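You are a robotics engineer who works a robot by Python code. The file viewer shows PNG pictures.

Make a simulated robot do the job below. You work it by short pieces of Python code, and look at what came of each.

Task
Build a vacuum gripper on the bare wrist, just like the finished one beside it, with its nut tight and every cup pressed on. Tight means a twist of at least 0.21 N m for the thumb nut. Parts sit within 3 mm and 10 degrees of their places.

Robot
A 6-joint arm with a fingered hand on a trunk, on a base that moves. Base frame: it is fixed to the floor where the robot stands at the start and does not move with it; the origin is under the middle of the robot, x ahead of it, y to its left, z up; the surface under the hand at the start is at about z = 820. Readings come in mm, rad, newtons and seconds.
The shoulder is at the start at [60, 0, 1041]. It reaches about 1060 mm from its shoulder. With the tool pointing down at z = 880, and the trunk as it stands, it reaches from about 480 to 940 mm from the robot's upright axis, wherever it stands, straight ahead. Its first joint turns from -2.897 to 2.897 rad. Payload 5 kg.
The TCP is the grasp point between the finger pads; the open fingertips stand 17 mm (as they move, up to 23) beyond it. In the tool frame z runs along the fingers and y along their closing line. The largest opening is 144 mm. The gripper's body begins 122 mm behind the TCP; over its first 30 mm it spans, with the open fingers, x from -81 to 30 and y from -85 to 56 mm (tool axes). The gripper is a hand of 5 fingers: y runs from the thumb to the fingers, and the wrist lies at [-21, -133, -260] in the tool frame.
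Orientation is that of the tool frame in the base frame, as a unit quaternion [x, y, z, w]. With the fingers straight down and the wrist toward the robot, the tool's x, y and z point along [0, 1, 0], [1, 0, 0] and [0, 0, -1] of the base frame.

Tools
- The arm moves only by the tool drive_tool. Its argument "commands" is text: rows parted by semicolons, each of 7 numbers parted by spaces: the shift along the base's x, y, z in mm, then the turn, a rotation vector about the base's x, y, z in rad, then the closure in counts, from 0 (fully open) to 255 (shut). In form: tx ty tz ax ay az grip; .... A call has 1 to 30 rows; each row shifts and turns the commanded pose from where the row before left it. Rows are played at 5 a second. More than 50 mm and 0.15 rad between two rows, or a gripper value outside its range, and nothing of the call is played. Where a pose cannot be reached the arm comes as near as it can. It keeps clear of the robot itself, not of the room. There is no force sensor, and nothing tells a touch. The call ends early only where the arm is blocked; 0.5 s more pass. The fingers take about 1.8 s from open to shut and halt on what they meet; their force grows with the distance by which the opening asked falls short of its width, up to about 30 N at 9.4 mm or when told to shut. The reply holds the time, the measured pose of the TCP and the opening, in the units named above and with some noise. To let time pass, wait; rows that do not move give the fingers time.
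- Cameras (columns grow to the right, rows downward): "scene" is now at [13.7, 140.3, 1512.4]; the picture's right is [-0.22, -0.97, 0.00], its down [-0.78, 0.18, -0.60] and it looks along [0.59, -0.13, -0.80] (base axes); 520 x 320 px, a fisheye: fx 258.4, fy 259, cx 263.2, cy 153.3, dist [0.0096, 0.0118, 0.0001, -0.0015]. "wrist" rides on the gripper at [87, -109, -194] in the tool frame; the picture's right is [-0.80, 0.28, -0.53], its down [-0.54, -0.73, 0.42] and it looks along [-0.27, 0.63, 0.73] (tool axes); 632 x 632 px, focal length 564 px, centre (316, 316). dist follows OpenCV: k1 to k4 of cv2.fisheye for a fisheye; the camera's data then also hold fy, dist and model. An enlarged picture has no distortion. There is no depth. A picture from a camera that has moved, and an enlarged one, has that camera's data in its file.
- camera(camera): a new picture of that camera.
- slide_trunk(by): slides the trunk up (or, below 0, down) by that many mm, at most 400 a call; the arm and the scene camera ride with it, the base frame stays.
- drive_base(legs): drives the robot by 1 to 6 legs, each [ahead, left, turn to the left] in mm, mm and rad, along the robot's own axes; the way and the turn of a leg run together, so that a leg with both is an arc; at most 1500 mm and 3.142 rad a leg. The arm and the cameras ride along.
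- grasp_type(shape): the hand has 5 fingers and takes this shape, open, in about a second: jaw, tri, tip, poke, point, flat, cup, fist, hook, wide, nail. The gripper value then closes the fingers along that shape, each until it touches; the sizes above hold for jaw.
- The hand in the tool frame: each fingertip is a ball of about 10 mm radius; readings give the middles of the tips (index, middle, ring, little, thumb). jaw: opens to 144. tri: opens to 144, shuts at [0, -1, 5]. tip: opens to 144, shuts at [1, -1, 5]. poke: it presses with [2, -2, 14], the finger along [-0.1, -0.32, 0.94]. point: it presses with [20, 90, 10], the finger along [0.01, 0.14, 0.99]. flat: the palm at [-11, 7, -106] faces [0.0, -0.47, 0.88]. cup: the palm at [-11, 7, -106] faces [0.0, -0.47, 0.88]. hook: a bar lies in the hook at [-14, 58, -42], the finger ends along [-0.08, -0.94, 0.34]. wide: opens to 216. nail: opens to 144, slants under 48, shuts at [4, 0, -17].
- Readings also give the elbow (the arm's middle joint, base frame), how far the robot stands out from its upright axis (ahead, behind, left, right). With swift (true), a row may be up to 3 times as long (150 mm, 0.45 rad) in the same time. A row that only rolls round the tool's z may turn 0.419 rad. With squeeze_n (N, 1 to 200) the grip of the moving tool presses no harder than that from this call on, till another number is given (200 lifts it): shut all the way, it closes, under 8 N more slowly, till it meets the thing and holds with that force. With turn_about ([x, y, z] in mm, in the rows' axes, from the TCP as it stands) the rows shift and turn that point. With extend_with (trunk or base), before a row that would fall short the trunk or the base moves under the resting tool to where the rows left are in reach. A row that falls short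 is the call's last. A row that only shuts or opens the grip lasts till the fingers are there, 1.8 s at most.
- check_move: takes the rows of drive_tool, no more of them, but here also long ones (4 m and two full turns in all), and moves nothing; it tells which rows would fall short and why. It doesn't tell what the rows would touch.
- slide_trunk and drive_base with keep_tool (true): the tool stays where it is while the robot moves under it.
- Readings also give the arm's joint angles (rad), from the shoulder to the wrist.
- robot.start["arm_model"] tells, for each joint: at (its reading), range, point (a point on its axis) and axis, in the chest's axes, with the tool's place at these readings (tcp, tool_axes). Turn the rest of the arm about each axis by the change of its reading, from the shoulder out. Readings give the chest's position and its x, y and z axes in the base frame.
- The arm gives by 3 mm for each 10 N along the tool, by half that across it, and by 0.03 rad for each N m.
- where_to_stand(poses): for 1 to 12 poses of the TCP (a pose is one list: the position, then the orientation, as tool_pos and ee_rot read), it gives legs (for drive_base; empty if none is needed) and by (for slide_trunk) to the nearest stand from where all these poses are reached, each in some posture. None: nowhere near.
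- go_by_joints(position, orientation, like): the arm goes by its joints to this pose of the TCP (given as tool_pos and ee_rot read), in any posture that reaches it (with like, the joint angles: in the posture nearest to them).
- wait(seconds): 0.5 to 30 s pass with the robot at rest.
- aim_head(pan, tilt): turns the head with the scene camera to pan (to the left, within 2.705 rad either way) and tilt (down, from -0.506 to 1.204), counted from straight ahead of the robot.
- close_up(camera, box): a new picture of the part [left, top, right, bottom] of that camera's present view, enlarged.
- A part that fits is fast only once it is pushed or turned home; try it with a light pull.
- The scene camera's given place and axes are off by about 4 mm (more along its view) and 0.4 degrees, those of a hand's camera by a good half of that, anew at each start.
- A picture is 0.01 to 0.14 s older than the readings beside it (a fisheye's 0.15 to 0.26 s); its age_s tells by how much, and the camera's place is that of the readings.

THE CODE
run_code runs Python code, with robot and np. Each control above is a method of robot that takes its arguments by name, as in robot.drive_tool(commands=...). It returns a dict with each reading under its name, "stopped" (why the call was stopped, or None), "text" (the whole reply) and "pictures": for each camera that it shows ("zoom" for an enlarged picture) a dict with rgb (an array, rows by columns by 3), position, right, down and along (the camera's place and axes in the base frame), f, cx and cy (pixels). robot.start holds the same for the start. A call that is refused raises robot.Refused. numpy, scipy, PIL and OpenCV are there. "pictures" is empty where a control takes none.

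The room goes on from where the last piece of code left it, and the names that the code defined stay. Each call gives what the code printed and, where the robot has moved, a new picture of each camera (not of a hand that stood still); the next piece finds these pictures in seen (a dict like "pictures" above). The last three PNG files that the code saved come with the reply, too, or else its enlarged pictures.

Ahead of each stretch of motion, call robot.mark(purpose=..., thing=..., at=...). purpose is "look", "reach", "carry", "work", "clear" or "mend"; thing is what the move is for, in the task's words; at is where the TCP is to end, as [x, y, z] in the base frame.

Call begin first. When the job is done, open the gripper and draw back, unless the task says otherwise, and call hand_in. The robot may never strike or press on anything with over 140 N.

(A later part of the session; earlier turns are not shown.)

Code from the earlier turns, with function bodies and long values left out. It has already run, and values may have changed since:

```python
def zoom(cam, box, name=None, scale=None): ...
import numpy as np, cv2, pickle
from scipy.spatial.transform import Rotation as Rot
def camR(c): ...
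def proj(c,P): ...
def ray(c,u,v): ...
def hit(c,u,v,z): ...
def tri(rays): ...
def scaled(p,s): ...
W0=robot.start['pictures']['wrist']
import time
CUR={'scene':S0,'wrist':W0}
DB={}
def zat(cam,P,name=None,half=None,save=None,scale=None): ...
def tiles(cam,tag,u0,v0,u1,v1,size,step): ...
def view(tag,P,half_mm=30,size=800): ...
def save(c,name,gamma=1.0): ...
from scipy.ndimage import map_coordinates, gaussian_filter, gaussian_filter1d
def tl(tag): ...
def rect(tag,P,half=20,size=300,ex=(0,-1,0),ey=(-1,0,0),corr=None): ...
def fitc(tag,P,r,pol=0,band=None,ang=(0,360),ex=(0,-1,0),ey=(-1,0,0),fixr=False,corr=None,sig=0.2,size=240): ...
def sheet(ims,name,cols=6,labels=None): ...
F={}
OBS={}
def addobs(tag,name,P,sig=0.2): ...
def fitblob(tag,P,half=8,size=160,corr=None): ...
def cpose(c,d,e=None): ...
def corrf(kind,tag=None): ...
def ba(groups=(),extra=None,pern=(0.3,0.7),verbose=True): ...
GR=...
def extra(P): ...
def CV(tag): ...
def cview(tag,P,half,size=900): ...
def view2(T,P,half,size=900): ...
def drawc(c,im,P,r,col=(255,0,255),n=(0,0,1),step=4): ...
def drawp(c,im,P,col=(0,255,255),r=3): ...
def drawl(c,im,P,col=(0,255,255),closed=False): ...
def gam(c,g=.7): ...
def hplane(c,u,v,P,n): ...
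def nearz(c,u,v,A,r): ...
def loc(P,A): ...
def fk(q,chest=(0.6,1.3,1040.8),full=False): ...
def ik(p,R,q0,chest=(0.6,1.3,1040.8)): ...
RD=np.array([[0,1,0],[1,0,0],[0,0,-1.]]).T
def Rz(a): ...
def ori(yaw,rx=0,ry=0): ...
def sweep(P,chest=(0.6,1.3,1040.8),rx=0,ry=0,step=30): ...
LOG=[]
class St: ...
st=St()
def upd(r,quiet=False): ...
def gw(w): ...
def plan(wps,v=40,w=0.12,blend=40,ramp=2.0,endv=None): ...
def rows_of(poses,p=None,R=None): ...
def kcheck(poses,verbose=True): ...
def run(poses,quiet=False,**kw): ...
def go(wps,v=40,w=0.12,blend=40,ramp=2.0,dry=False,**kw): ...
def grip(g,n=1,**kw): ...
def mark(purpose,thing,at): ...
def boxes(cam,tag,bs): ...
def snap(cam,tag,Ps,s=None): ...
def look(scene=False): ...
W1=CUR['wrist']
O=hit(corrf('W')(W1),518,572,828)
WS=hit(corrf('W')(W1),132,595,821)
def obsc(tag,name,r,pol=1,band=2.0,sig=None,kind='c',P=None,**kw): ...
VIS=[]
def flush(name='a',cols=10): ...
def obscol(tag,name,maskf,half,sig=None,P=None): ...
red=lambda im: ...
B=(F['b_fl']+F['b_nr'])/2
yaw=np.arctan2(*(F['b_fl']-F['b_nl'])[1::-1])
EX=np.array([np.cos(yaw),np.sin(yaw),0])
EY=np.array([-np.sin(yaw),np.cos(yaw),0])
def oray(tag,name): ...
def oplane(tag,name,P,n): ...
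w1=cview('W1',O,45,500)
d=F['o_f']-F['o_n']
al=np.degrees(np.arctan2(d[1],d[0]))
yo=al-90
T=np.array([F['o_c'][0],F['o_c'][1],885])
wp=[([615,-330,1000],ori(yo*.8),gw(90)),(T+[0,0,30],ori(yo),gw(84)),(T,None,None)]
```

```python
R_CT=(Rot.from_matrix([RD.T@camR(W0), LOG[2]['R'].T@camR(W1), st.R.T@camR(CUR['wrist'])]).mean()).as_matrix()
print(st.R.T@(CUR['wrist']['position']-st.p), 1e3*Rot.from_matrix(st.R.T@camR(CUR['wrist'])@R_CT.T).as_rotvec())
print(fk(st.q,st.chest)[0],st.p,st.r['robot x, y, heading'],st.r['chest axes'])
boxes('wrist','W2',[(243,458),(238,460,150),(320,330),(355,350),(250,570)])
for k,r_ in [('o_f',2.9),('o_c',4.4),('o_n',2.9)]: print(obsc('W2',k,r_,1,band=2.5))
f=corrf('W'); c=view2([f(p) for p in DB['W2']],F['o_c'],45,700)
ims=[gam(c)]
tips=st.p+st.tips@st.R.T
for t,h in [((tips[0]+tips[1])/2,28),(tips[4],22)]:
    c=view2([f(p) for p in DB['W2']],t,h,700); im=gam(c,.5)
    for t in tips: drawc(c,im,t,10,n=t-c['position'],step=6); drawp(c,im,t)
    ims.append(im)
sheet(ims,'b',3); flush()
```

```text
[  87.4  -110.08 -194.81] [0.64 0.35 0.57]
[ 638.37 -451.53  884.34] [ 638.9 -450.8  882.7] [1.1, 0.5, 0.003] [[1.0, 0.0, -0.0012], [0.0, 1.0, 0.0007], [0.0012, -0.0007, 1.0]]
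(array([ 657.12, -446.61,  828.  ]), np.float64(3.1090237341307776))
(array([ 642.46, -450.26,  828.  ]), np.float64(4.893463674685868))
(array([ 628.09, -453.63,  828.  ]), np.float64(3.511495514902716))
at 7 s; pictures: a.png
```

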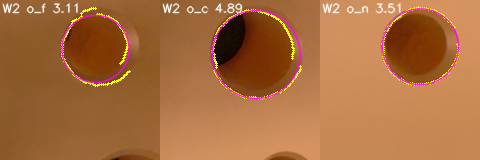

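```python
sheet([cv2.resize(i,(620,620),interpolation=cv2.INTER_AREA) for i in ims],'b',3)
```

```text
at 7 s; pictures: b.png
```

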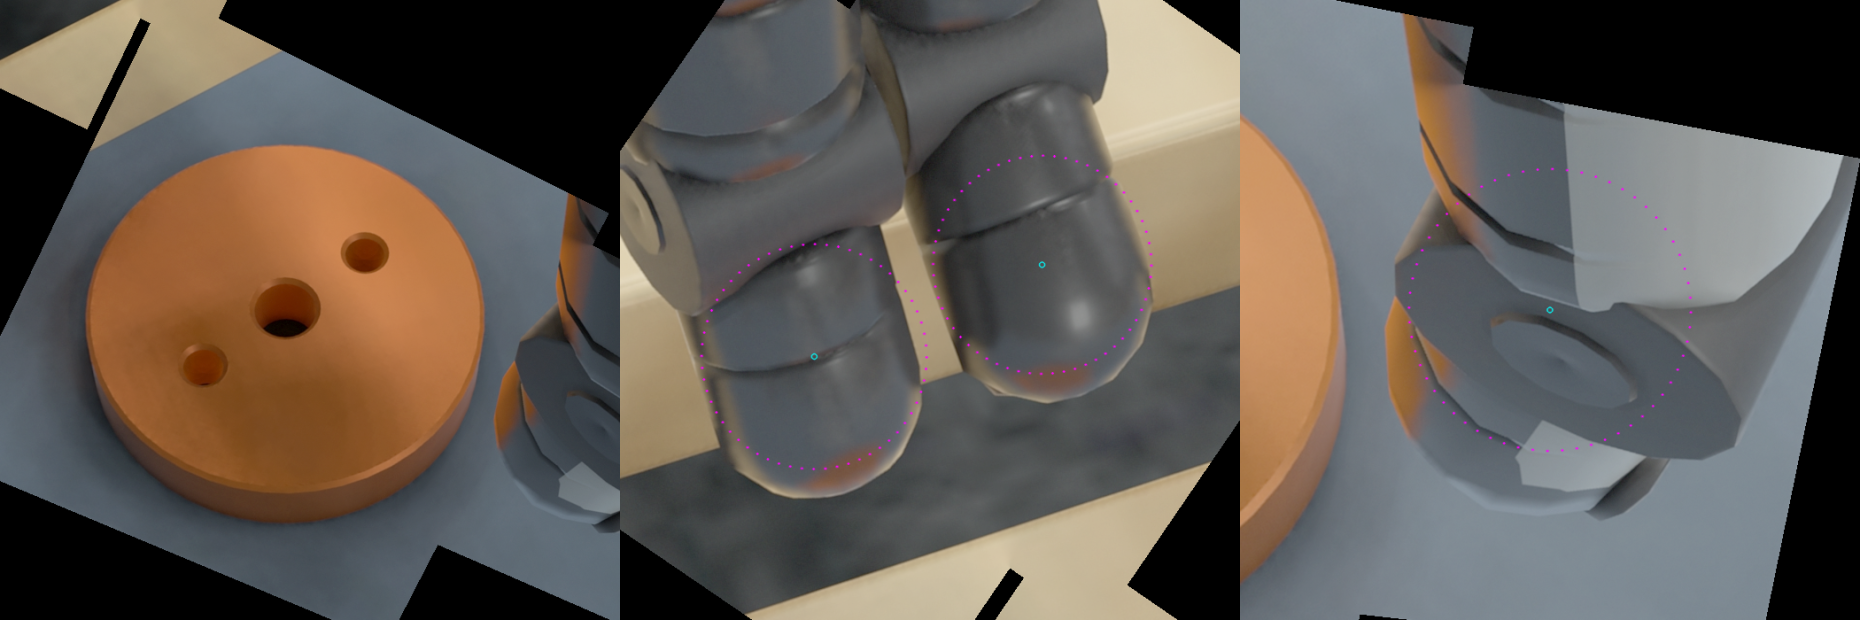

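```python
lib4=r'''
from scipy.optimize import minimize
def circ(c,r,vis='all',n=None,ax='z',w=1.):
    n=n or max(24,int(r*8)); th=np.linspace(0,2*np.pi,n,endpoint=False); co,si=np.cos(th),np.sin(th); z=0*th
    rad=np.stack([co,si,z],1); t=np.stack([-si,co,z],1)
    if ax=='x': rad=rad[:,[2,0,1]]; t=t[:,[2,0,1]]
    if ax=='y': rad=rad[:,[1,2,0]]; t=t[:,[1,2,0]]
    N={'all':0*rad,'near':rad,'far':-rad}[vis]
    return np.array(c,float)+r*rad,t,N,np.full(n,w)
def seg(a,b,N=(0,0,0),n=None,w=1.):
    a=np.array(a,float);b=np.array(b,float); L=np.linalg.norm(b-a); n=n or max(4,int(L*1.2)); u=(np.arange(n)+.5)/n
    return a+u[:,None]*(b-a),np.tile((b-a)/L,(n,1)),np.tile(np.array(N,float),(n,1)),np.full(n,w)
def cat(cs): return tuple(np.concatenate([c[i] for c in cs]) for i in range(4))
def holes(z=0,c=.7,rc=4.5,rs=2.9,side=True):
    cs=[circ([0,0,z],rc+c,n=48),circ([0,0,z-c],rc,n=48)]
    if side:
        for x in(-15,15): cs+=[circ([x,0,z],rs+c,n=40),circ([x,0,z-c],rs,n=40)]
    return cs
def m_disc(R,H,c=.8,hc=.7,rc=4.5,rs=2.9,side=True):
    return cat([circ([0,0,0],R-c,n=160),circ([0,0,-c],R,n=160),circ([0,0,-H+c],R,'near',n=160)]+holes(0,hc,rc,rs,side))
def grads(c,sig):
    g=np.log(c['rgb'].astype(np.float32)+12); ok=(c['rgb'].sum(2)>0).astype(np.uint8)
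    ok=cv2.erode(ok,np.ones((int(6*sig)+3,)*2,np.uint8)); g=cv2.GaussianBlur(g,(0,0),sig)
    gx=cv2.Sobel(g,cv2.CV_32F,1,0,ksize=1)/2*ok[...,None]; gy=cv2.Sobel(g,cv2.CV_32F,0,1,ksize=1)/2*ok[...,None]
    return np.concatenate([gx,gy],2)*sig
def bil(G,uv):
    x=np.clip(uv[:,0]-.5,0,G.shape[1]-1.001); y=np.clip(uv[:,1]-.5,0,G.shape[0]-1.001); i=y.astype(int); j=x.astype(int); a=(y-i)[:,None]; b=(x-j)[:,None]
    return G[i,j]*(1-a)*(1-b)+G[i+1,j]*a*(1-b)+G[i,j+1]*(1-a)*b+G[i+1,j+1]*a*b
def fproj(c,P):
    if '_R' not in c: c['_R']=camR(c)
    q=(P-c['position'])@c['_R']; return q[:,:2]/q[:,2:]*c['f']+[c['cx'],c['cy']]
def mpts(c,m,p,R):
    if callable(m): m=m(R.T@(c['position']-p))
    P=p+m[0]@R.T; N=m[2]@R.T; v=c['position']-P; v/=np.linalg.norm(v,axis=1)[:,None]
    vis=((N*v).sum(1)>0.02)|(np.abs(N).sum(1)==0)
    uv=fproj(c,P); t=fproj(c,P+.1*m[1]@R.T)-uv; t/=np.linalg.norm(t,axis=1)[:,None]+1e-12
    return uv,np.stack([-t[:,1],t[:,0]],1),m[3]*vis
def escore(G,uv,n,w,g0):
    s=bil(G,uv); d=s[:,:3]*n[:,:1]+s[:,3:]*n[:,1:]; e=s[:,:3]*n[:,1:]-s[:,3:]*n[:,:1]
    a=np.sqrt((d*d).sum(1)+1e-9); b=np.sqrt((e*e).sum(1)+1e-9)
    return (w*np.sqrt(np.maximum(a-.7*b,0)/g0+.05).clip(0,1.5)).sum()
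def fitm(cams,m,p,R,dofs,search=3.,sigs=(.35,.18,.09),g0=.08,prior=None,shape=None,yaws=(0,)):
    """dofs: rows of 6 (shift mm, rotvec rad) for one unit; the first two are searched on a grid. shape: start values for m(*shape)"""
    p=np.array(p,float); D=np.array(dofs,float); nd=len(D); x=np.concatenate([np.zeros(nd),np.zeros(len(shape)) if shape is not None else []])
    def pose(x):
        d=x[:nd]@D; return p+d[:3],Rot.from_rotvec(d[3:]).as_matrix()@R
    def mod(x): return m(*(np.array(shape)+x[nd:])) if shape is not None else m
    for k,sg in enumerate(sigs):
        Gs=[grads(c,max(.8,sg*c['f']/np.linalg.norm(p-c['position']))) for c in cams]
        def f(x):
            pp,RR=pose(x); mm=mod(x); s=sum(escore(G,*mpts(c,mm,pp,RR),g0) for G,c in zip(Gs,cams))
            return -s+(0 if prior is None else ((x[:len(prior)]/prior)**2).sum())
        if k==0 and search:
            best=(1e9,None); gs=np.arange(-search,search+1e-6,max(sg*1.1,search/12))
            for yw in yaws:
                for a in gs:
                    for b in gs:
                        y=x.copy(); y[:2]=a,b
                        if yw: y[2]=yw
                        s=f(y)
                        if s<best[0]: best=(s,y)
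            x=best[1]
        for rep in range(2):
            o=minimize(f,x,method='Nelder-Mead',options=dict(initial_simplex=np.vstack([x,x+np.eye(len(x))*sg*1.5]),xatol=.004,fatol=.01,maxfev=250*len(x),adaptive=True)); x=o.x
    pp,RR=pose(x); return pp,RR,(np.array(shape)+x[nd:] if shape is not None else None),-o.fun/sum(mpts(c,mod(x),pp,RR)[2].sum() for c in cams)
def drawm(c,m,p,R,im=None,col=(255,0,255),g=.6):
    im=gam(c,g) if im is None else im; uv,n,w=mpts(c,m,np.array(p,float),R)
    for (u,v),q in zip(uv,w):
        if q>0 and abs(u)<5000 and abs(v)<5000: cv2.circle(im,(int((u-.5)*16),int((v-.5)*16)),10,col,-1,cv2.LINE_AA,4)
    return im
def dof(s,L=20.):
    d={'x':[1,0,0,0,0,0],'y':[0,1,0,0,0,0],'z':[0,0,1,0,0,0],'a':[0,0,0,1/L,0,0],'b':[0,0,0,0,1/L,0],'c':[0,0,0,0,0,1/L]}
    return [d[k] for k in s]
def dray(c,p):
    v=np.array(p,float)-c['position']; return list(v/np.linalg.norm(v))+[0,0,0]
def yawof(R): return np.degrees(np.arctan2(R[1,0],R[0,0]))
def tiltof(R): return np.degrees(R[:2,2])
def setobs(tag,name,P,sig=None):
    c=corrf(tag[0],tag)(tl(tag)[0]); d=np.array(P)-c['position']; OBS[(tag,name)]=(camR(c).T@(d/np.linalg.norm(d)),sig or (0.25 if tag[0]=='S' else 0.1))
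    F.setdefault(name,np.array(P,float))
'''
open('lib4.py','w').write(lib4); exec(lib4)
t0=time.time()
c2=cview('W2',[642.5,-450,826],38,900); c1=cview('W1',[640,-448.5,826],38,700)
p,R,sh,sc=fitm([c2],m_disc,[642.5,-450,828],Rz(13),dof('xyc')+[dray(c2,[642.5,-450,828])],shape=[29,10,.8,.7,4.5,2.9],search=1.5)
print(p,yawof(R),sh,sc,time.time()-t0)
p1,R1,_,sc=fitm([c1],m_disc(*sh),[639.6,-448.5,828.5],Rz(13),dof('xyc'),search=1.5); print(p1,yawof(R1),sc)
sheet([drawm(c2,m_disc(*sh),p,R),cv2.resize(drawm(c1,m_disc(*sh),p1,R1),(900,900))],'a')
```

```text
[ 641.55 -452.91  822.11] 13.052218572218774 [29.53 10.73 -0.01  0.01  4.53  3.14] 1.3640717127554074 17.299275159835815
[ 639.98 -447.9   828.5 ] 12.528663673331264 0.896347203915666
at 7 s; pictures: a.png
```

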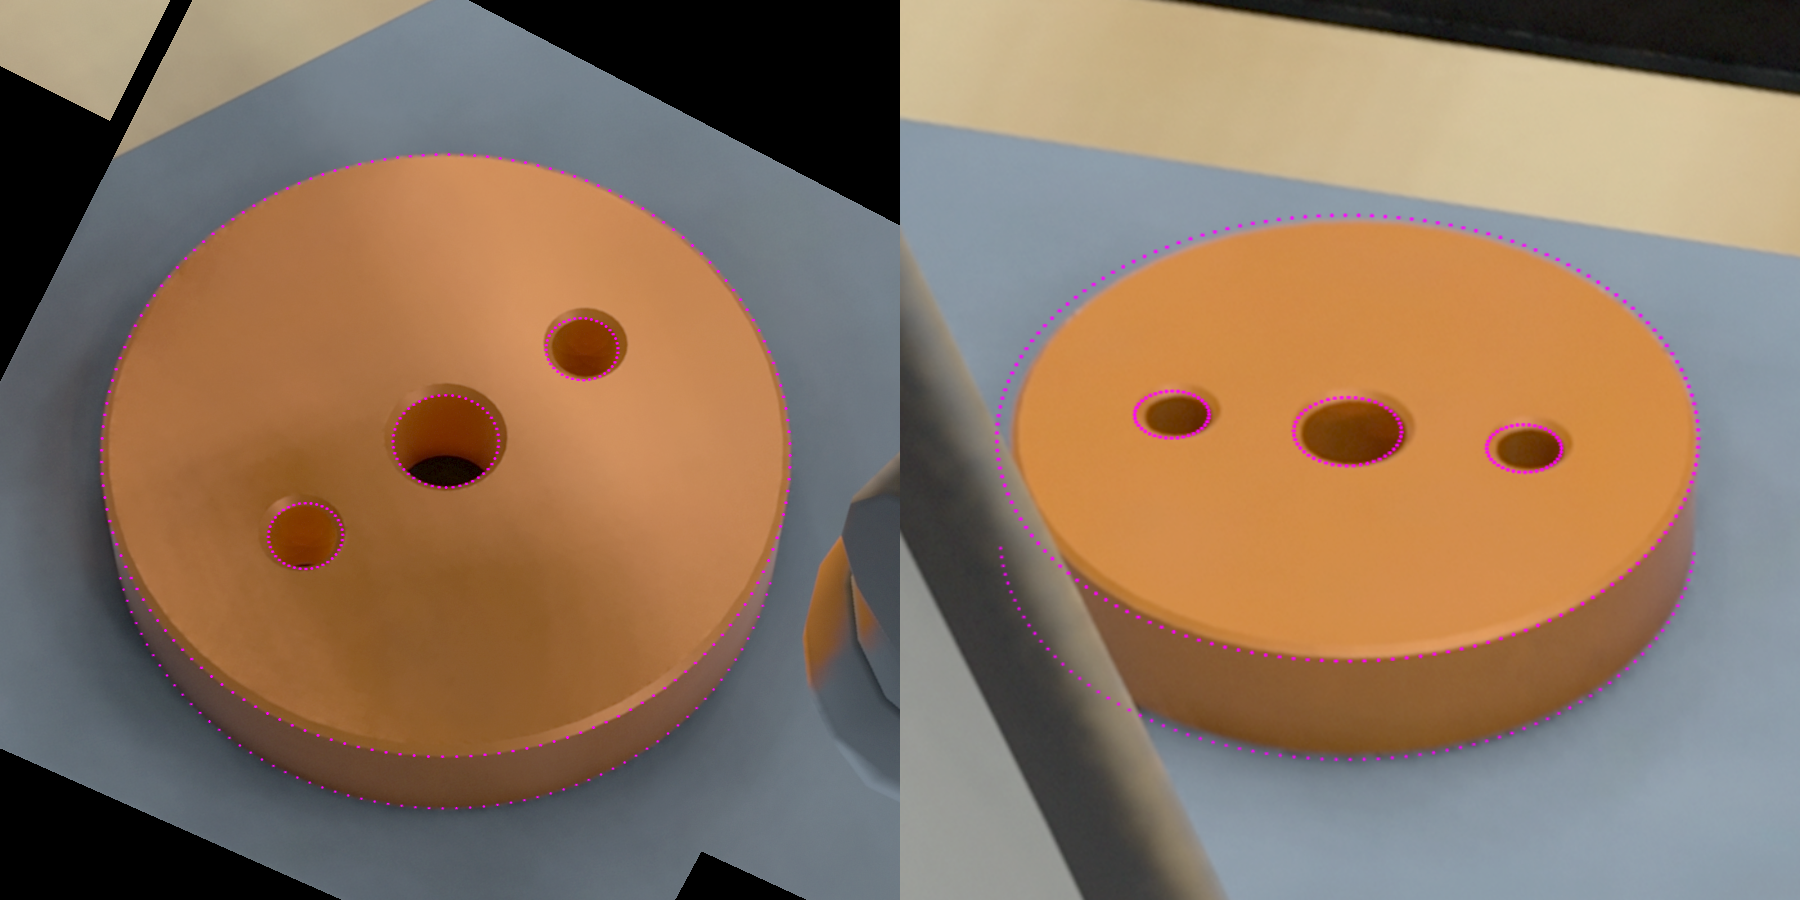

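```python
MO=m_disc(29,10,.7,.7,4.4,2.85)
p,R,sh,sc=fitm([c2],MO,[642.5,-450,828],Rz(13),dof('xyc')+[dray(c2,[642.5,-450,828])],search=1.5)
print(p,yawof(R),sh,sc)
p1,R1,_,sc=fitm([c1],MO,[639.6,-448.5,828.5],Rz(13),dof('xyc')+[dray(c1,p)],search=1.5); print(p1,yawof(R1),sc)
sheet([drawm(c2,MO,p,R),cv2.resize(drawm(c1,MO,p1,R1),(900,900))],'a')
for k in ['o_f','o_c','o_n']:
    OBS.pop(('W1',k),None);OBS.pop(('W2',k),None)
for k,x in [('o_f',15),('o_n',-15)]:
    setobs('W2',k,p+R@[x,0,0]); setobs('W1',k,p1+R1@[x,0,0],.15)
GR.append(['o_f','o_n'])
def extra(P):
    d=lambda a,b:np.linalg.norm(P[a]-P[b])
    return np.array([(d('c_nl','c_nr')-120)/.15,(d('c_fl','c_fr')-120)/.15,(d('scr_nl','scr_nr')-90)/.2,(d('scr_fr','scr_nr')-90)/.2,(d('b_nl','b_fl')-90)/.1,(d('b_nl','b_nr')-90)/.1,(d('o_f','o_n')-30)/.05,(P['o_f'][2]-P['wash'][2]-8)/.5])
ba(GR,extra,pern=(.4,1.),verbose=1); print(F['o_f'],F['o_n'],F['wash'],F['b_nl'])
```

```text
[ 642.72 -450.4   827.91] 12.682069020264077 None 1.2862657610766075
[ 640.4  -450.42  826.91] 12.5997612342501 1.1614846876576743
S [-0.07 -1.62  3.55  0.08 -2.66  6.81] +- [1.47 1.49 1.77 1.79 1.66 1.88]
W [ 0.15  0.32 -0.29 -3.54  1.65  0.72] +- [1.32 1.2  1.75 1.72 1.62 1.84]
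cost 10.325474402844788 n 72
S0 [ 0.01  0.    0.03  0.05 -0.08  0.14] rms 0.10
S1 [-0.01 -0.03 -0.01 -0.05 -0.02  0.14] rms 0.11
W0 [-0.1   0.42 -0.28 -1.52 -0.45 -0.21] rms 0.02
W1 [ 0.09 -0.47  0.25  1.22  0.61  0.29] rms 0.02
W2 [ 0.02  0.06  0.02 -0.09  0.03  0.  ] rms 0.02
[ 656.27 -448.41  827.32] [ 627.   -454.99  827.33] [496.44 -39.02 819.35] [565.08  67.27 823.56]
at 7 s; pictures: a.png
```

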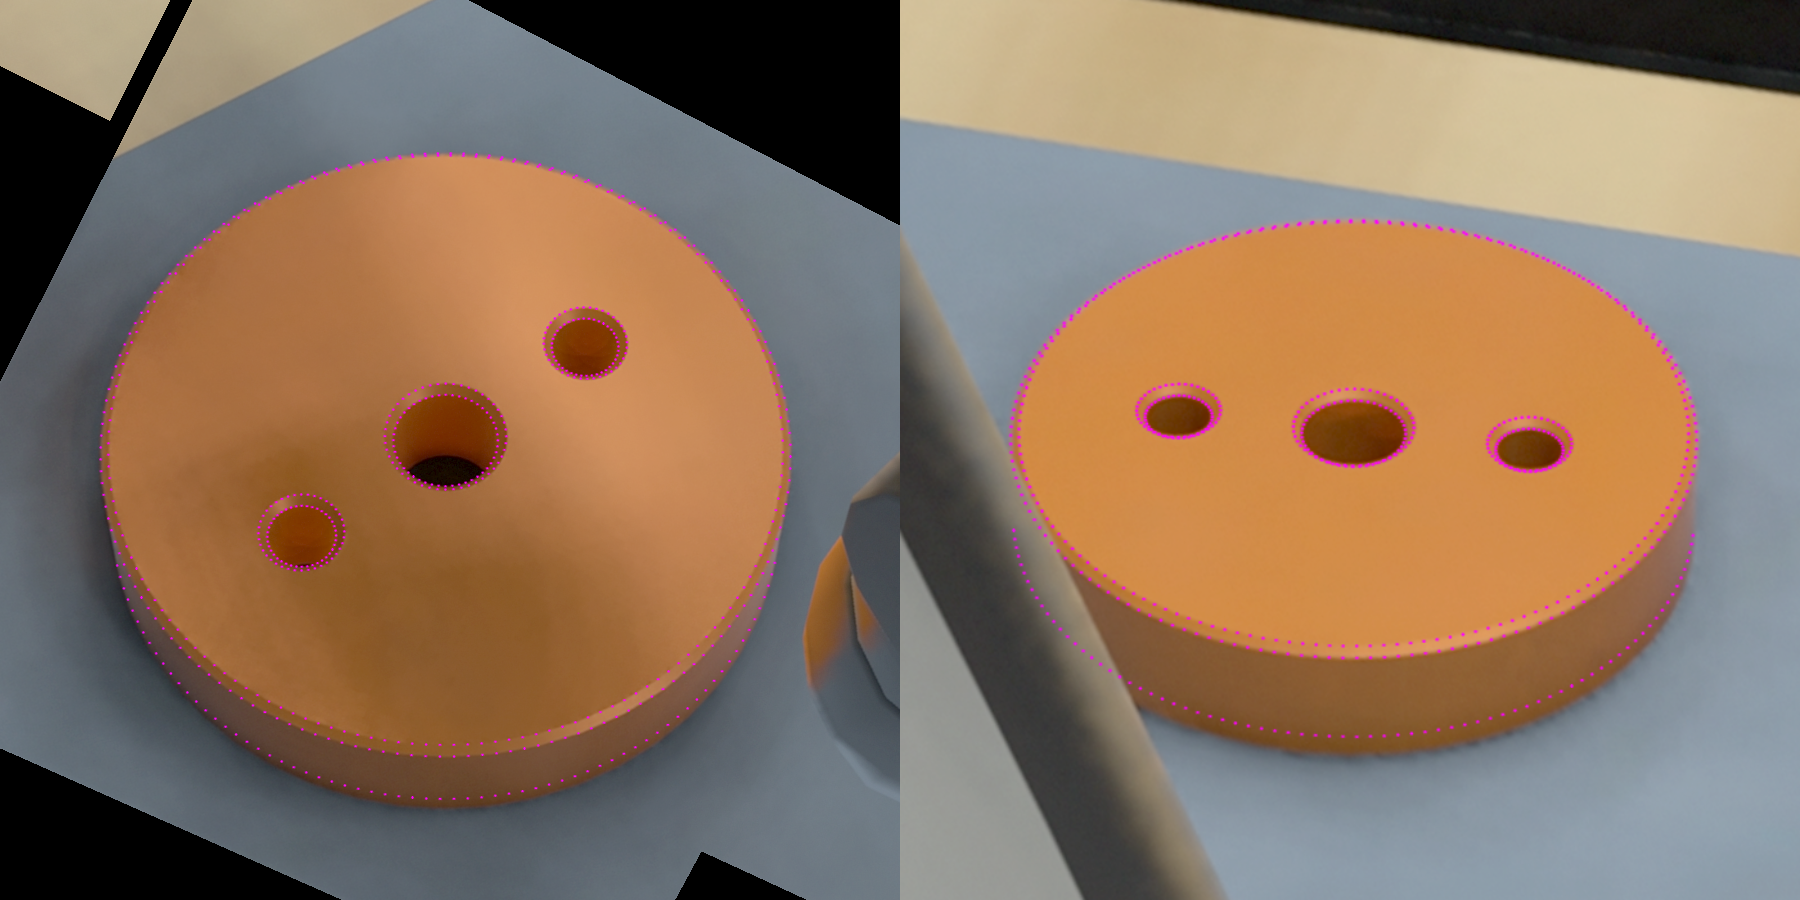

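```python
def extra(P):
    d=lambda a,b:np.linalg.norm(P[a]-P[b])
    return np.array([(d('c_nl','c_nr')-120)/.15,(d('c_fl','c_fr')-120)/.15,(d('scr_nl','scr_nr')-90)/.2,(d('scr_fr','scr_nr')-90)/.2,(d('b_nl','b_fl')-90)/.1,(d('b_nl','b_nr')-90)/.1,(d('o_f','o_n')-30)/.05,(P['o_f'][2]-P['wash'][2]-10)/.7])
ba(GR,extra,pern=(.4,1.),verbose=1); Oc=(F['o_f']+F['o_n'])/2; print(Oc,F['wash'])
MO=m_disc(29,12,.7,.7,4.4,2.85)
tgt=np.array([Oc[0],Oc[1],836.5])-st.R@[0.3,-0.3,0]
cmd=st.cp+(tgt-st.p)
mark('reach','orange adapter disc',tgt)
r=go([(cmd,None,gw(72))],v=16)
look(); print(st.R.T@(CUR['wrist']['position']-st.p))
```

```text
S [ 0.26 -1.6   3.48  0.2  -2.24  6.68] +- [1.48 1.49 1.77 1.8  1.67 1.89]
W [ 0.47  0.52 -0.06 -3.63  2.12  0.45] +- [1.32 1.2  1.75 1.72 1.62 1.84]
cost 11.271457790481758 n 72
S0 [ 0.01  0.    0.03  0.05 -0.07  0.13] rms 0.10
S1 [-0.01 -0.03 -0.01 -0.04 -0.01  0.14] rms 0.11
W0 [-0.13  0.45 -0.25 -1.53 -0.58 -0.18] rms 0.02
W1 [ 0.08 -0.47  0.3   1.24  0.69  0.27] rms 0.03
W2 [ 0.07  0.04 -0.05 -0.11  0.13 -0.04] rms 0.03
[ 641.33 -451.37  828.49] [496.63 -39.85 818.92]
t 8.4 stopped None | pos [ 640.  -451.1  837.9] err [-1.84 -1.71 -0.9 ] rot err mrad [1.77 2.21 1.87] | w 71.6 g 128
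  tips [[13.2, 44.9, 4.9], [-11.1, 46.4, 5.3], [-0.5, -46.6, 3.6]] q [ 0.55  0.69  0.    1.46 -0.97  0.78  1.13] chest z 1040.9
[  87.43 -111.1  -195.71]
at 8 s; pictures: scene, wrist
```

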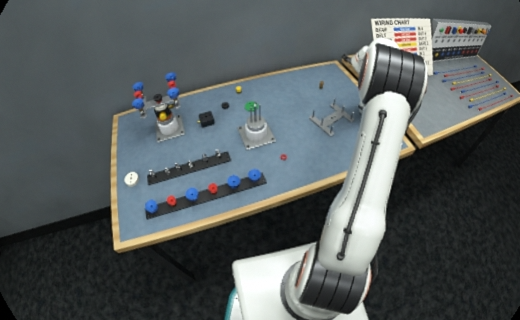

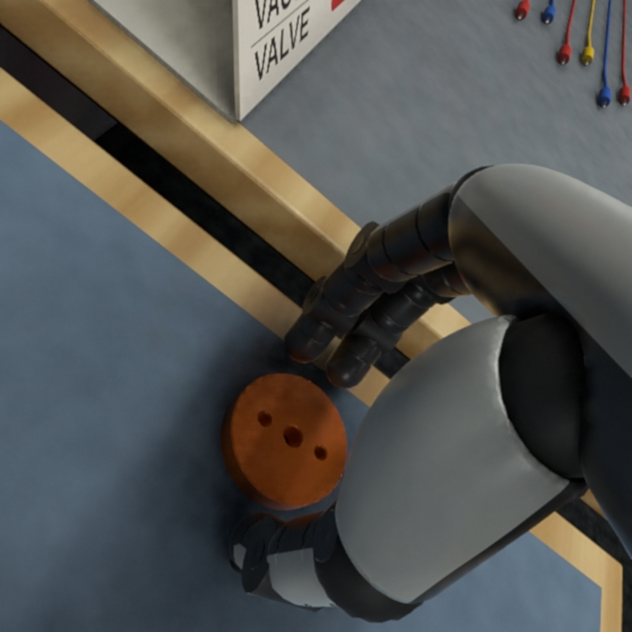

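```python
snap('wrist','W3',[Oc],170); boxes('wrist','W3',[(293,436),(320,355)])
c3=cview('W3',Oc,42,900)
p,R,sh,sc=fitm([c3],MO,Oc,Rz(12.7),dof('xyc')+[dray(c3,Oc)],search=3)
print(p,p-Oc,yawof(R),sc)
f=corrf('W'); cw=f(CUR['wrist']); C_T=np.array([87.4,-109.4,-194.5])
def toolpose(c=None):
    c=c or CUR['wrist']; R=camR(c)@R_CT.T; return c['position']-R@C_T,R
tp,tR=toolpose(); print('tool by camera',tp,'reading',st.p,'cmd',st.cp,'fk',fk(st.q,st.chest)[0]); print('disc in tool',tR.T@(p-tp), yawof(tR.T@R))
save(drawm(c3,MO,p,R),'a')
```

```text
[ 640.38 -450.72  828.19] [-0.95  0.65 -0.3 ] 12.715741155396204 1.238145033548444
tool by camera [ 639.3  -449.01  838.95] reading [ 640.  -451.1  837.9] cmd [ 641.84 -449.39  838.8 ] fk [ 639.17 -452.18  840.48]
disc in tool [ 0.7   1.95 10.75] -0.022655802150964143
at 8 s; pictures: a.png
```

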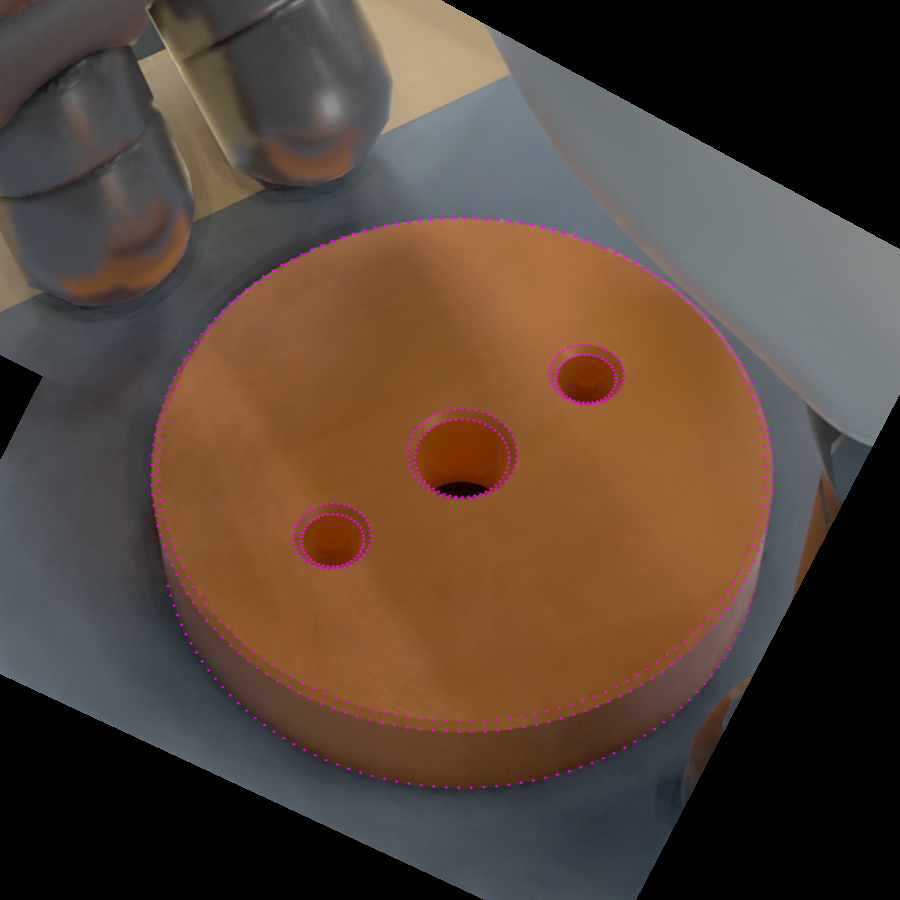

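```python
r=go([(st.cp+tR@[0.3,1.5,4.2],None,None)],v=8)
r=grip(255,squeeze_n=15)
look(); tp,tR=toolpose(); print('tool by camera',tp,'reading',st.p,'cmd',st.cp)
boxes('wrist','W4',[(300,425,170),(300,425),(320,365)])
c3=cview('W4',Oc,42,900)
p,R,sh,sc=fitm([c3],MO,Oc,Rz(12.7),dof('xyc')+[dray(c3,Oc)]+dof('ab'),search=3)
print(p,p-Oc,yawof(R),tiltof(R),sc,'disc in tool',tR.T@(p-tp), yawof(tR.T@R))
save(drawm(c3,MO,p,R),'a')
```

```text
t 9.2 stopped None | pos [ 641.5 -452.2  837.8] err [-0.95 -1.43  3.21] rot err mrad [-2.21  1.77 -0.12] | w 71.2 g 128
  tips [[11.1, 44.6, 5.1], [-11.8, 45.8, 5.2], [-0.5, -46.6, 3.6]] q [ 0.55  0.69  0.    1.45 -0.97  0.78  1.14] chest z 1040.9
t 9.9 stopped None | pos [ 641.8 -452.3  838. ] err [-0.65 -1.53  3.41] rot err mrad [ 0.    0.   -0.12] | w 61.5 g 255
  tips [[11.8, 40.0, 5.3], [-11.8, 38.2, 5.0], [-0.2, -43.1, 3.9]] q [ 0.55  0.69  0.    1.45 -0.97  0.77  1.13] chest z 1040.9
tool by camera [ 641.29 -450.45  837.75] reading [ 641.8 -452.3  838. ] cmd [ 642.45 -450.77  834.59]
[ 641.01 -450.62  828.61] [-0.31  0.75  0.12] 12.882528239276816 [-0.14  0.06] 1.1338517566026116 disc in tool [-0.31  0.13  9.14] -0.12803317848537296
at 10 s; pictures: scene, wrist, a.png
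```

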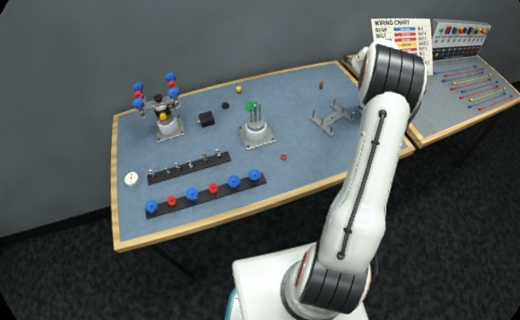

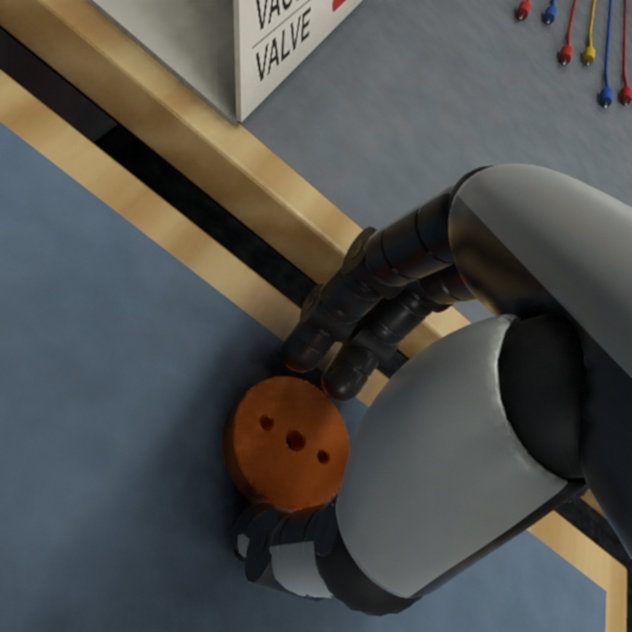

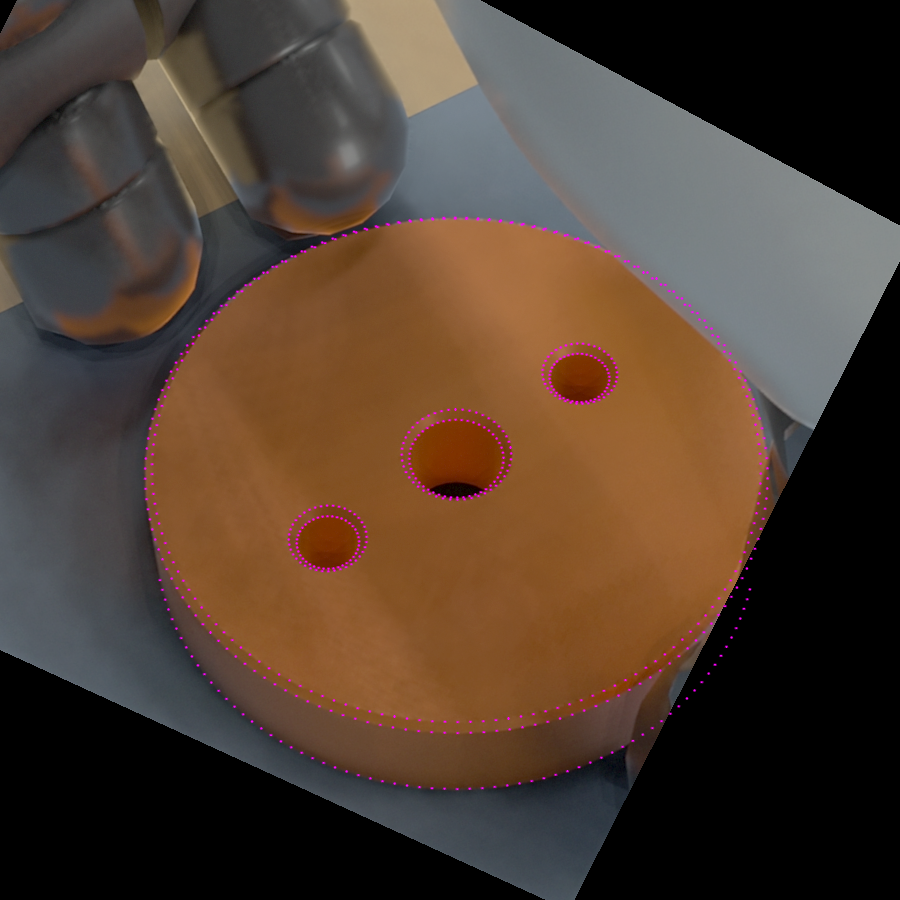

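```python
r=run([(st.cp+[0,0,2.2],st.cR,255),(st.cp+[0,0,3.6],st.cR,255),(st.cp+[0,0,3.6],st.cR,255)])
look(); tp,tR=toolpose(); print('tool by camera',tp,'reading',st.p,'cmd',st.cp)
boxes('wrist','W5',[(300,425,170)])
c3=cview('W5',Oc,42,900)
p,R,sh,sc=fitm([c3],MO,Oc,Rz(12.7),dof('xyc')+[dray(c3,Oc)]+dof('ab'),search=3)
print(p,p-Oc,yawof(R),tiltof(R),sc,'disc in tool',tR.T@(p-tp), yawof(tR.T@R))
save(drawm(c3,MO,p,R),'a')
```

```text
t 11.0 stopped None | pos [ 640.8 -452.1  840.3] err [-1.65 -1.33  2.11] rot err mrad [5.52 4.64 1.87] | w 48.2 g 255
  tips [[11.7, 33.1, 5.6], [-13.0, 33.0, 4.8], [0.0, -37.0, 3.9]] q [ 0.55  0.69  0.    1.45 -0.96  0.78  1.12] chest z 1040.9
tool by camera [ 641.81 -452.47  840.52] reading [ 640.8 -452.1  840.3] cmd [ 642.45 -450.77  838.19]
[ 641.49 -453.09  829.56] [ 0.16 -1.71  1.07] 12.582372586764992 [-0.75  2.1 ] 1.0514559992182062 disc in tool [-0.42  0.57 10.95] 0.16374388123746522
at 11 s; pictures: scene, wrist, a.png
```

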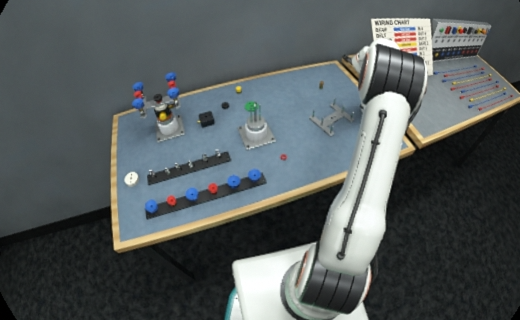

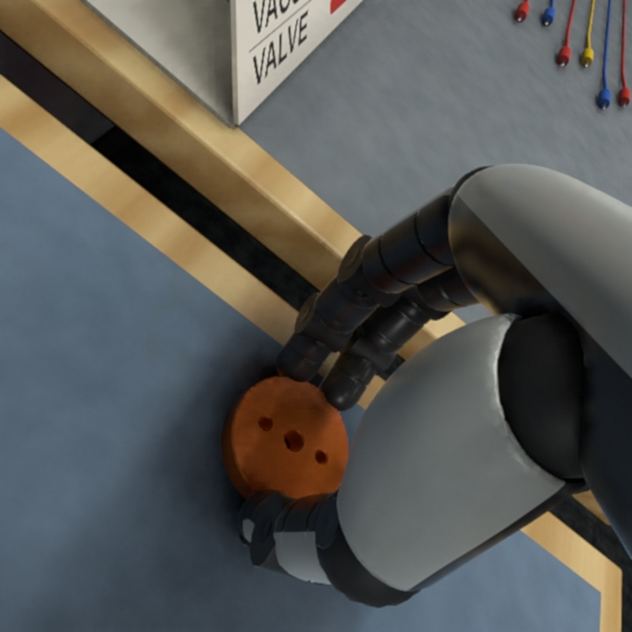

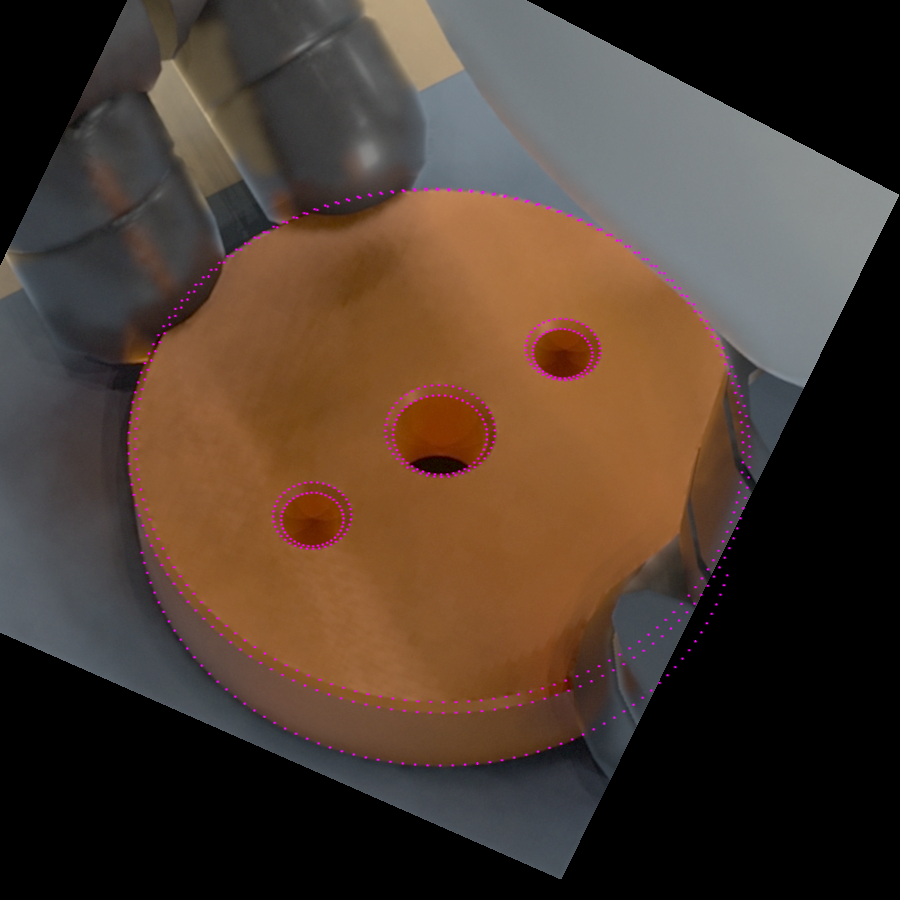

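```python
B=(F['b_fl']+F['b_nr'])/2
mark('carry','orange adapter disc',[B[0],B[1],910])
r=go([(st.cp+[0,0,25],None,None)],v=7)
N=[5]
def wtag():
    N[0]+=1; look(); return 'W%d'%N[0]
def inhand(m,pT,RT,half=42,box=170,search=3,extra_boxes=(),name='a',dofs='full',yaws=(0,),tag=None):
    tg=tag or wtag(); tp,tR=toolpose(); P=tp+tR@pT
    if tag is None:
        snap('wrist',tg,[P],box)
        if box>110: snap('wrist',tg,[P])
    c=cview(tg,P,half,900)
    D=[list(c['right'])+[0,0,0],list(c['down'])+[0,0,0],[0,0,0]+list(tR@RT[:,2]/20),dray(c,P)]+([[0,0,0]+list(tR@RT[:,i]/20) for i in(0,1)] if dofs=='full' else [])
    p,R,sh,sc=fitm([c],m,P,tR@RT,D,search=search,yaws=yaws)
    pT2=tR.T@(p-tp); RT2=tR.T@R
    print(tg,'tool by cam',tp,'| part',p,'yaw %.2f'%yawof(R),'tilt',tiltof(R),'score %.2f'%sc,'| in tool',pT2,'turned deg',np.degrees(Rot.from_matrix(RT2@RT.T).as_rotvec()))
    if name: save(drawm(c,m,p,R),name)
    return pT2,RT2,p,R,tg
pT,RT=tR.T@(p-tp),tR.T@Rz(12.7)
pT,RT,p,R,tg=inhand(MO,pT,RT)
```

```text
t 12.6 stopped None | pos [ 641.2 -450.9  864.7] err [-1.25 -0.13  1.51] rot err mrad [5.52 4.64 1.87] | w 37.1 g 255
  tips [[10.8, 28.2, 5.0], [-12.7, 27.6, 6.1], [0.3, -30.7, 4.1]] q [ 0.55  0.66  0.    1.44 -0.94  0.82  1.07] chest z 1040.9
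W6 tool by cam [ 640.85 -450.75  862.42] | part [ 639.08 -446.17  848.64] yaw 13.03 tilt [-4.13  8.73] score 1.13 | in tool [-0.68 -4.79 13.81] turned deg [-9.51  2.15 -0.18]
at 13 s; pictures: scene, wrist, a.png
```

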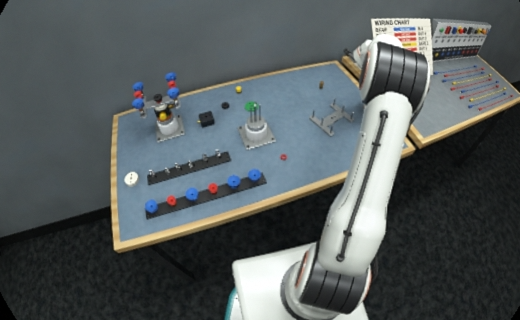

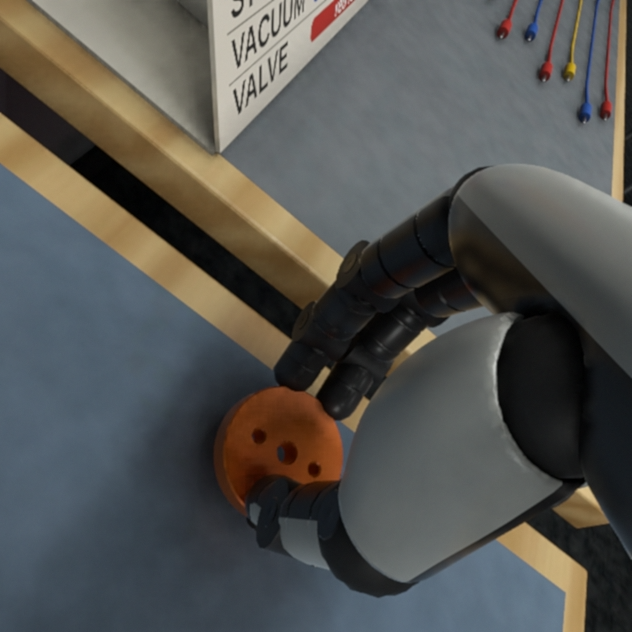

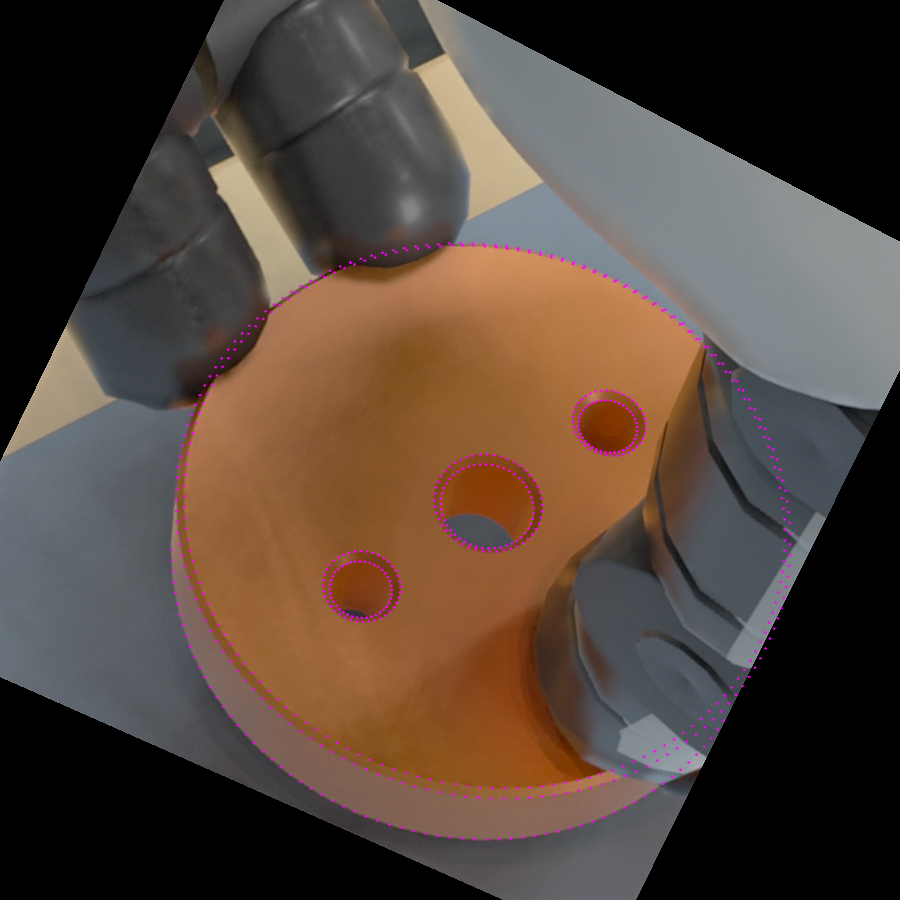

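```python
mark('mend','orange adapter disc',[641,-451,836])
R4=st.cR@Rot.from_euler('x',4,degrees=True).as_matrix()
r=go([([642.4,-453,845.5],R4,None)],v=8)
r=grip(gw(70))
pT,RT=np.array([0,-2,17.]),st.cR.T@Rz(12.7)
pT,RT,p,R,tg=inhand(MO,pT,RT,search=5)
```

```text
t 14.0 stopped None | pos [ 641.4 -454.2  846.2] err [-1.  -1.2  0.7] rot err mrad [-3.58  1.94  0.2 ] | w 37.1 g 255
  tips [[10.8, 28.2, 5.0], [-12.7, 27.6, 6.1], [0.3, -30.7, 4.1]] q [ 0.57  0.71  0.    1.38 -0.84  0.84  0.96] chest z 1040.9
t 15.5 stopped None | pos [ 641.4 -454.1  846.6] err [-1.  -1.1  1.1] rot err mrad [-3.58  1.94  0.2 ] | w 69.5 g 131
  tips [[12.2, 45.3, 5.6], [-12.8, 44.8, 5.8], [-0.3, -47.6, 3.9]] q [ 0.57  0.71  0.    1.38 -0.84  0.84  0.96] chest z 1040.9
W7 tool by cam [ 640.26 -453.46  847.21] | part [ 638.91 -447.93  828.48] yaw 12.53 tilt [0. 0.] score 1.18 | in tool [-0.07 -4.44 19.07] turned deg [0.19 0.11 0.23]
at 16 s; pictures: scene, wrist, a.png
```

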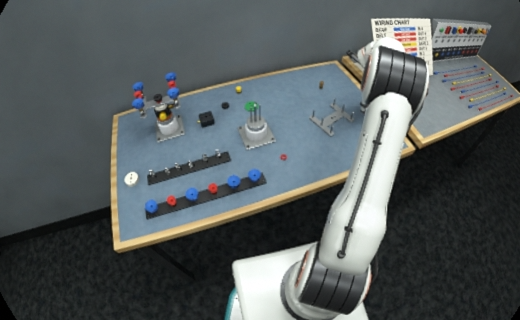

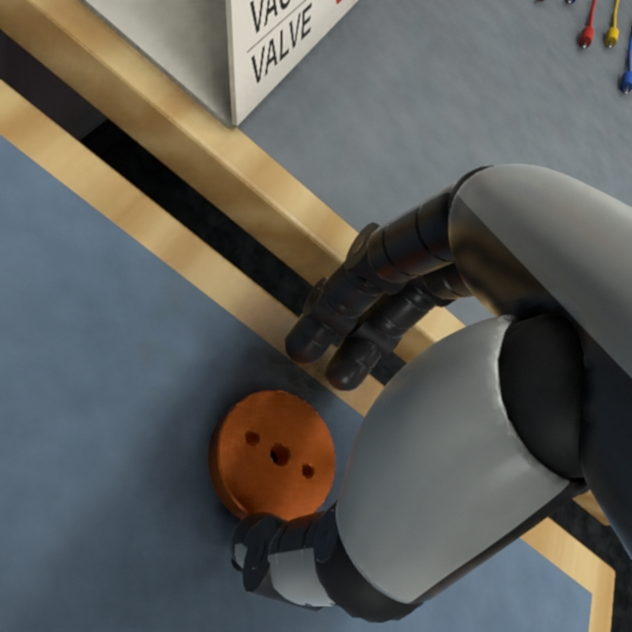

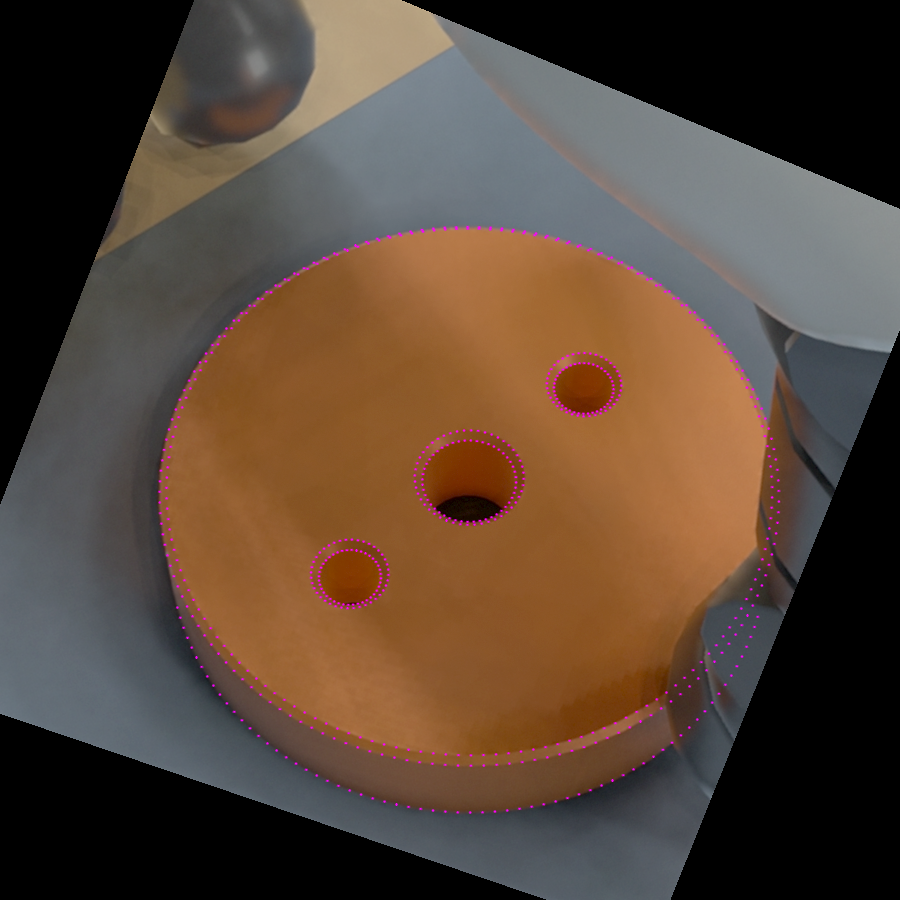

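```python
Rg=ori(yawof(R)-90,-2.0)
tgt=p-Rg@[-0.2,0.3,8.3]; print(tgt)
r=go([(tgt+[2.0,0.3,4],Rg,None),(tgt+[2.0,0.2,-0.8],Rg,gw(64))],v=6,w=.05,blend=3)
pT,RT,p,R,tg=inhand(MO,np.array([0,.3,8.5]),Rg.T@R,search=3,name=None)
```

```text
[ 638.98 -447.31  836.76]
t 17.0 stopped None | pos [ 640.7 -448.1  837.6] err [-0.28 -0.99  1.64] rot err mrad [4.46 2.38 3.79] | w 63.0 g 142
  tips [[11.5, 41.3, 5.4], [-12.4, 41.1, 4.7], [0.4, -40.9, 3.5]] q [ 0.54  0.68  0.    1.49 -1.04  0.76  1.22] chest z 1040.9
W8 tool by cam [ 640.74 -448.59  838.66] | part [ 640.05 -450.2   828.07] yaw 12.76 tilt [-0.2   0.22] score 1.15 | in tool [-1.01  1.07 10.63] turned deg [-0.41  0.23 -0.04]
at 17 s; pictures: scene, wrist, 180_zoom.png, 181_zoom.png
```

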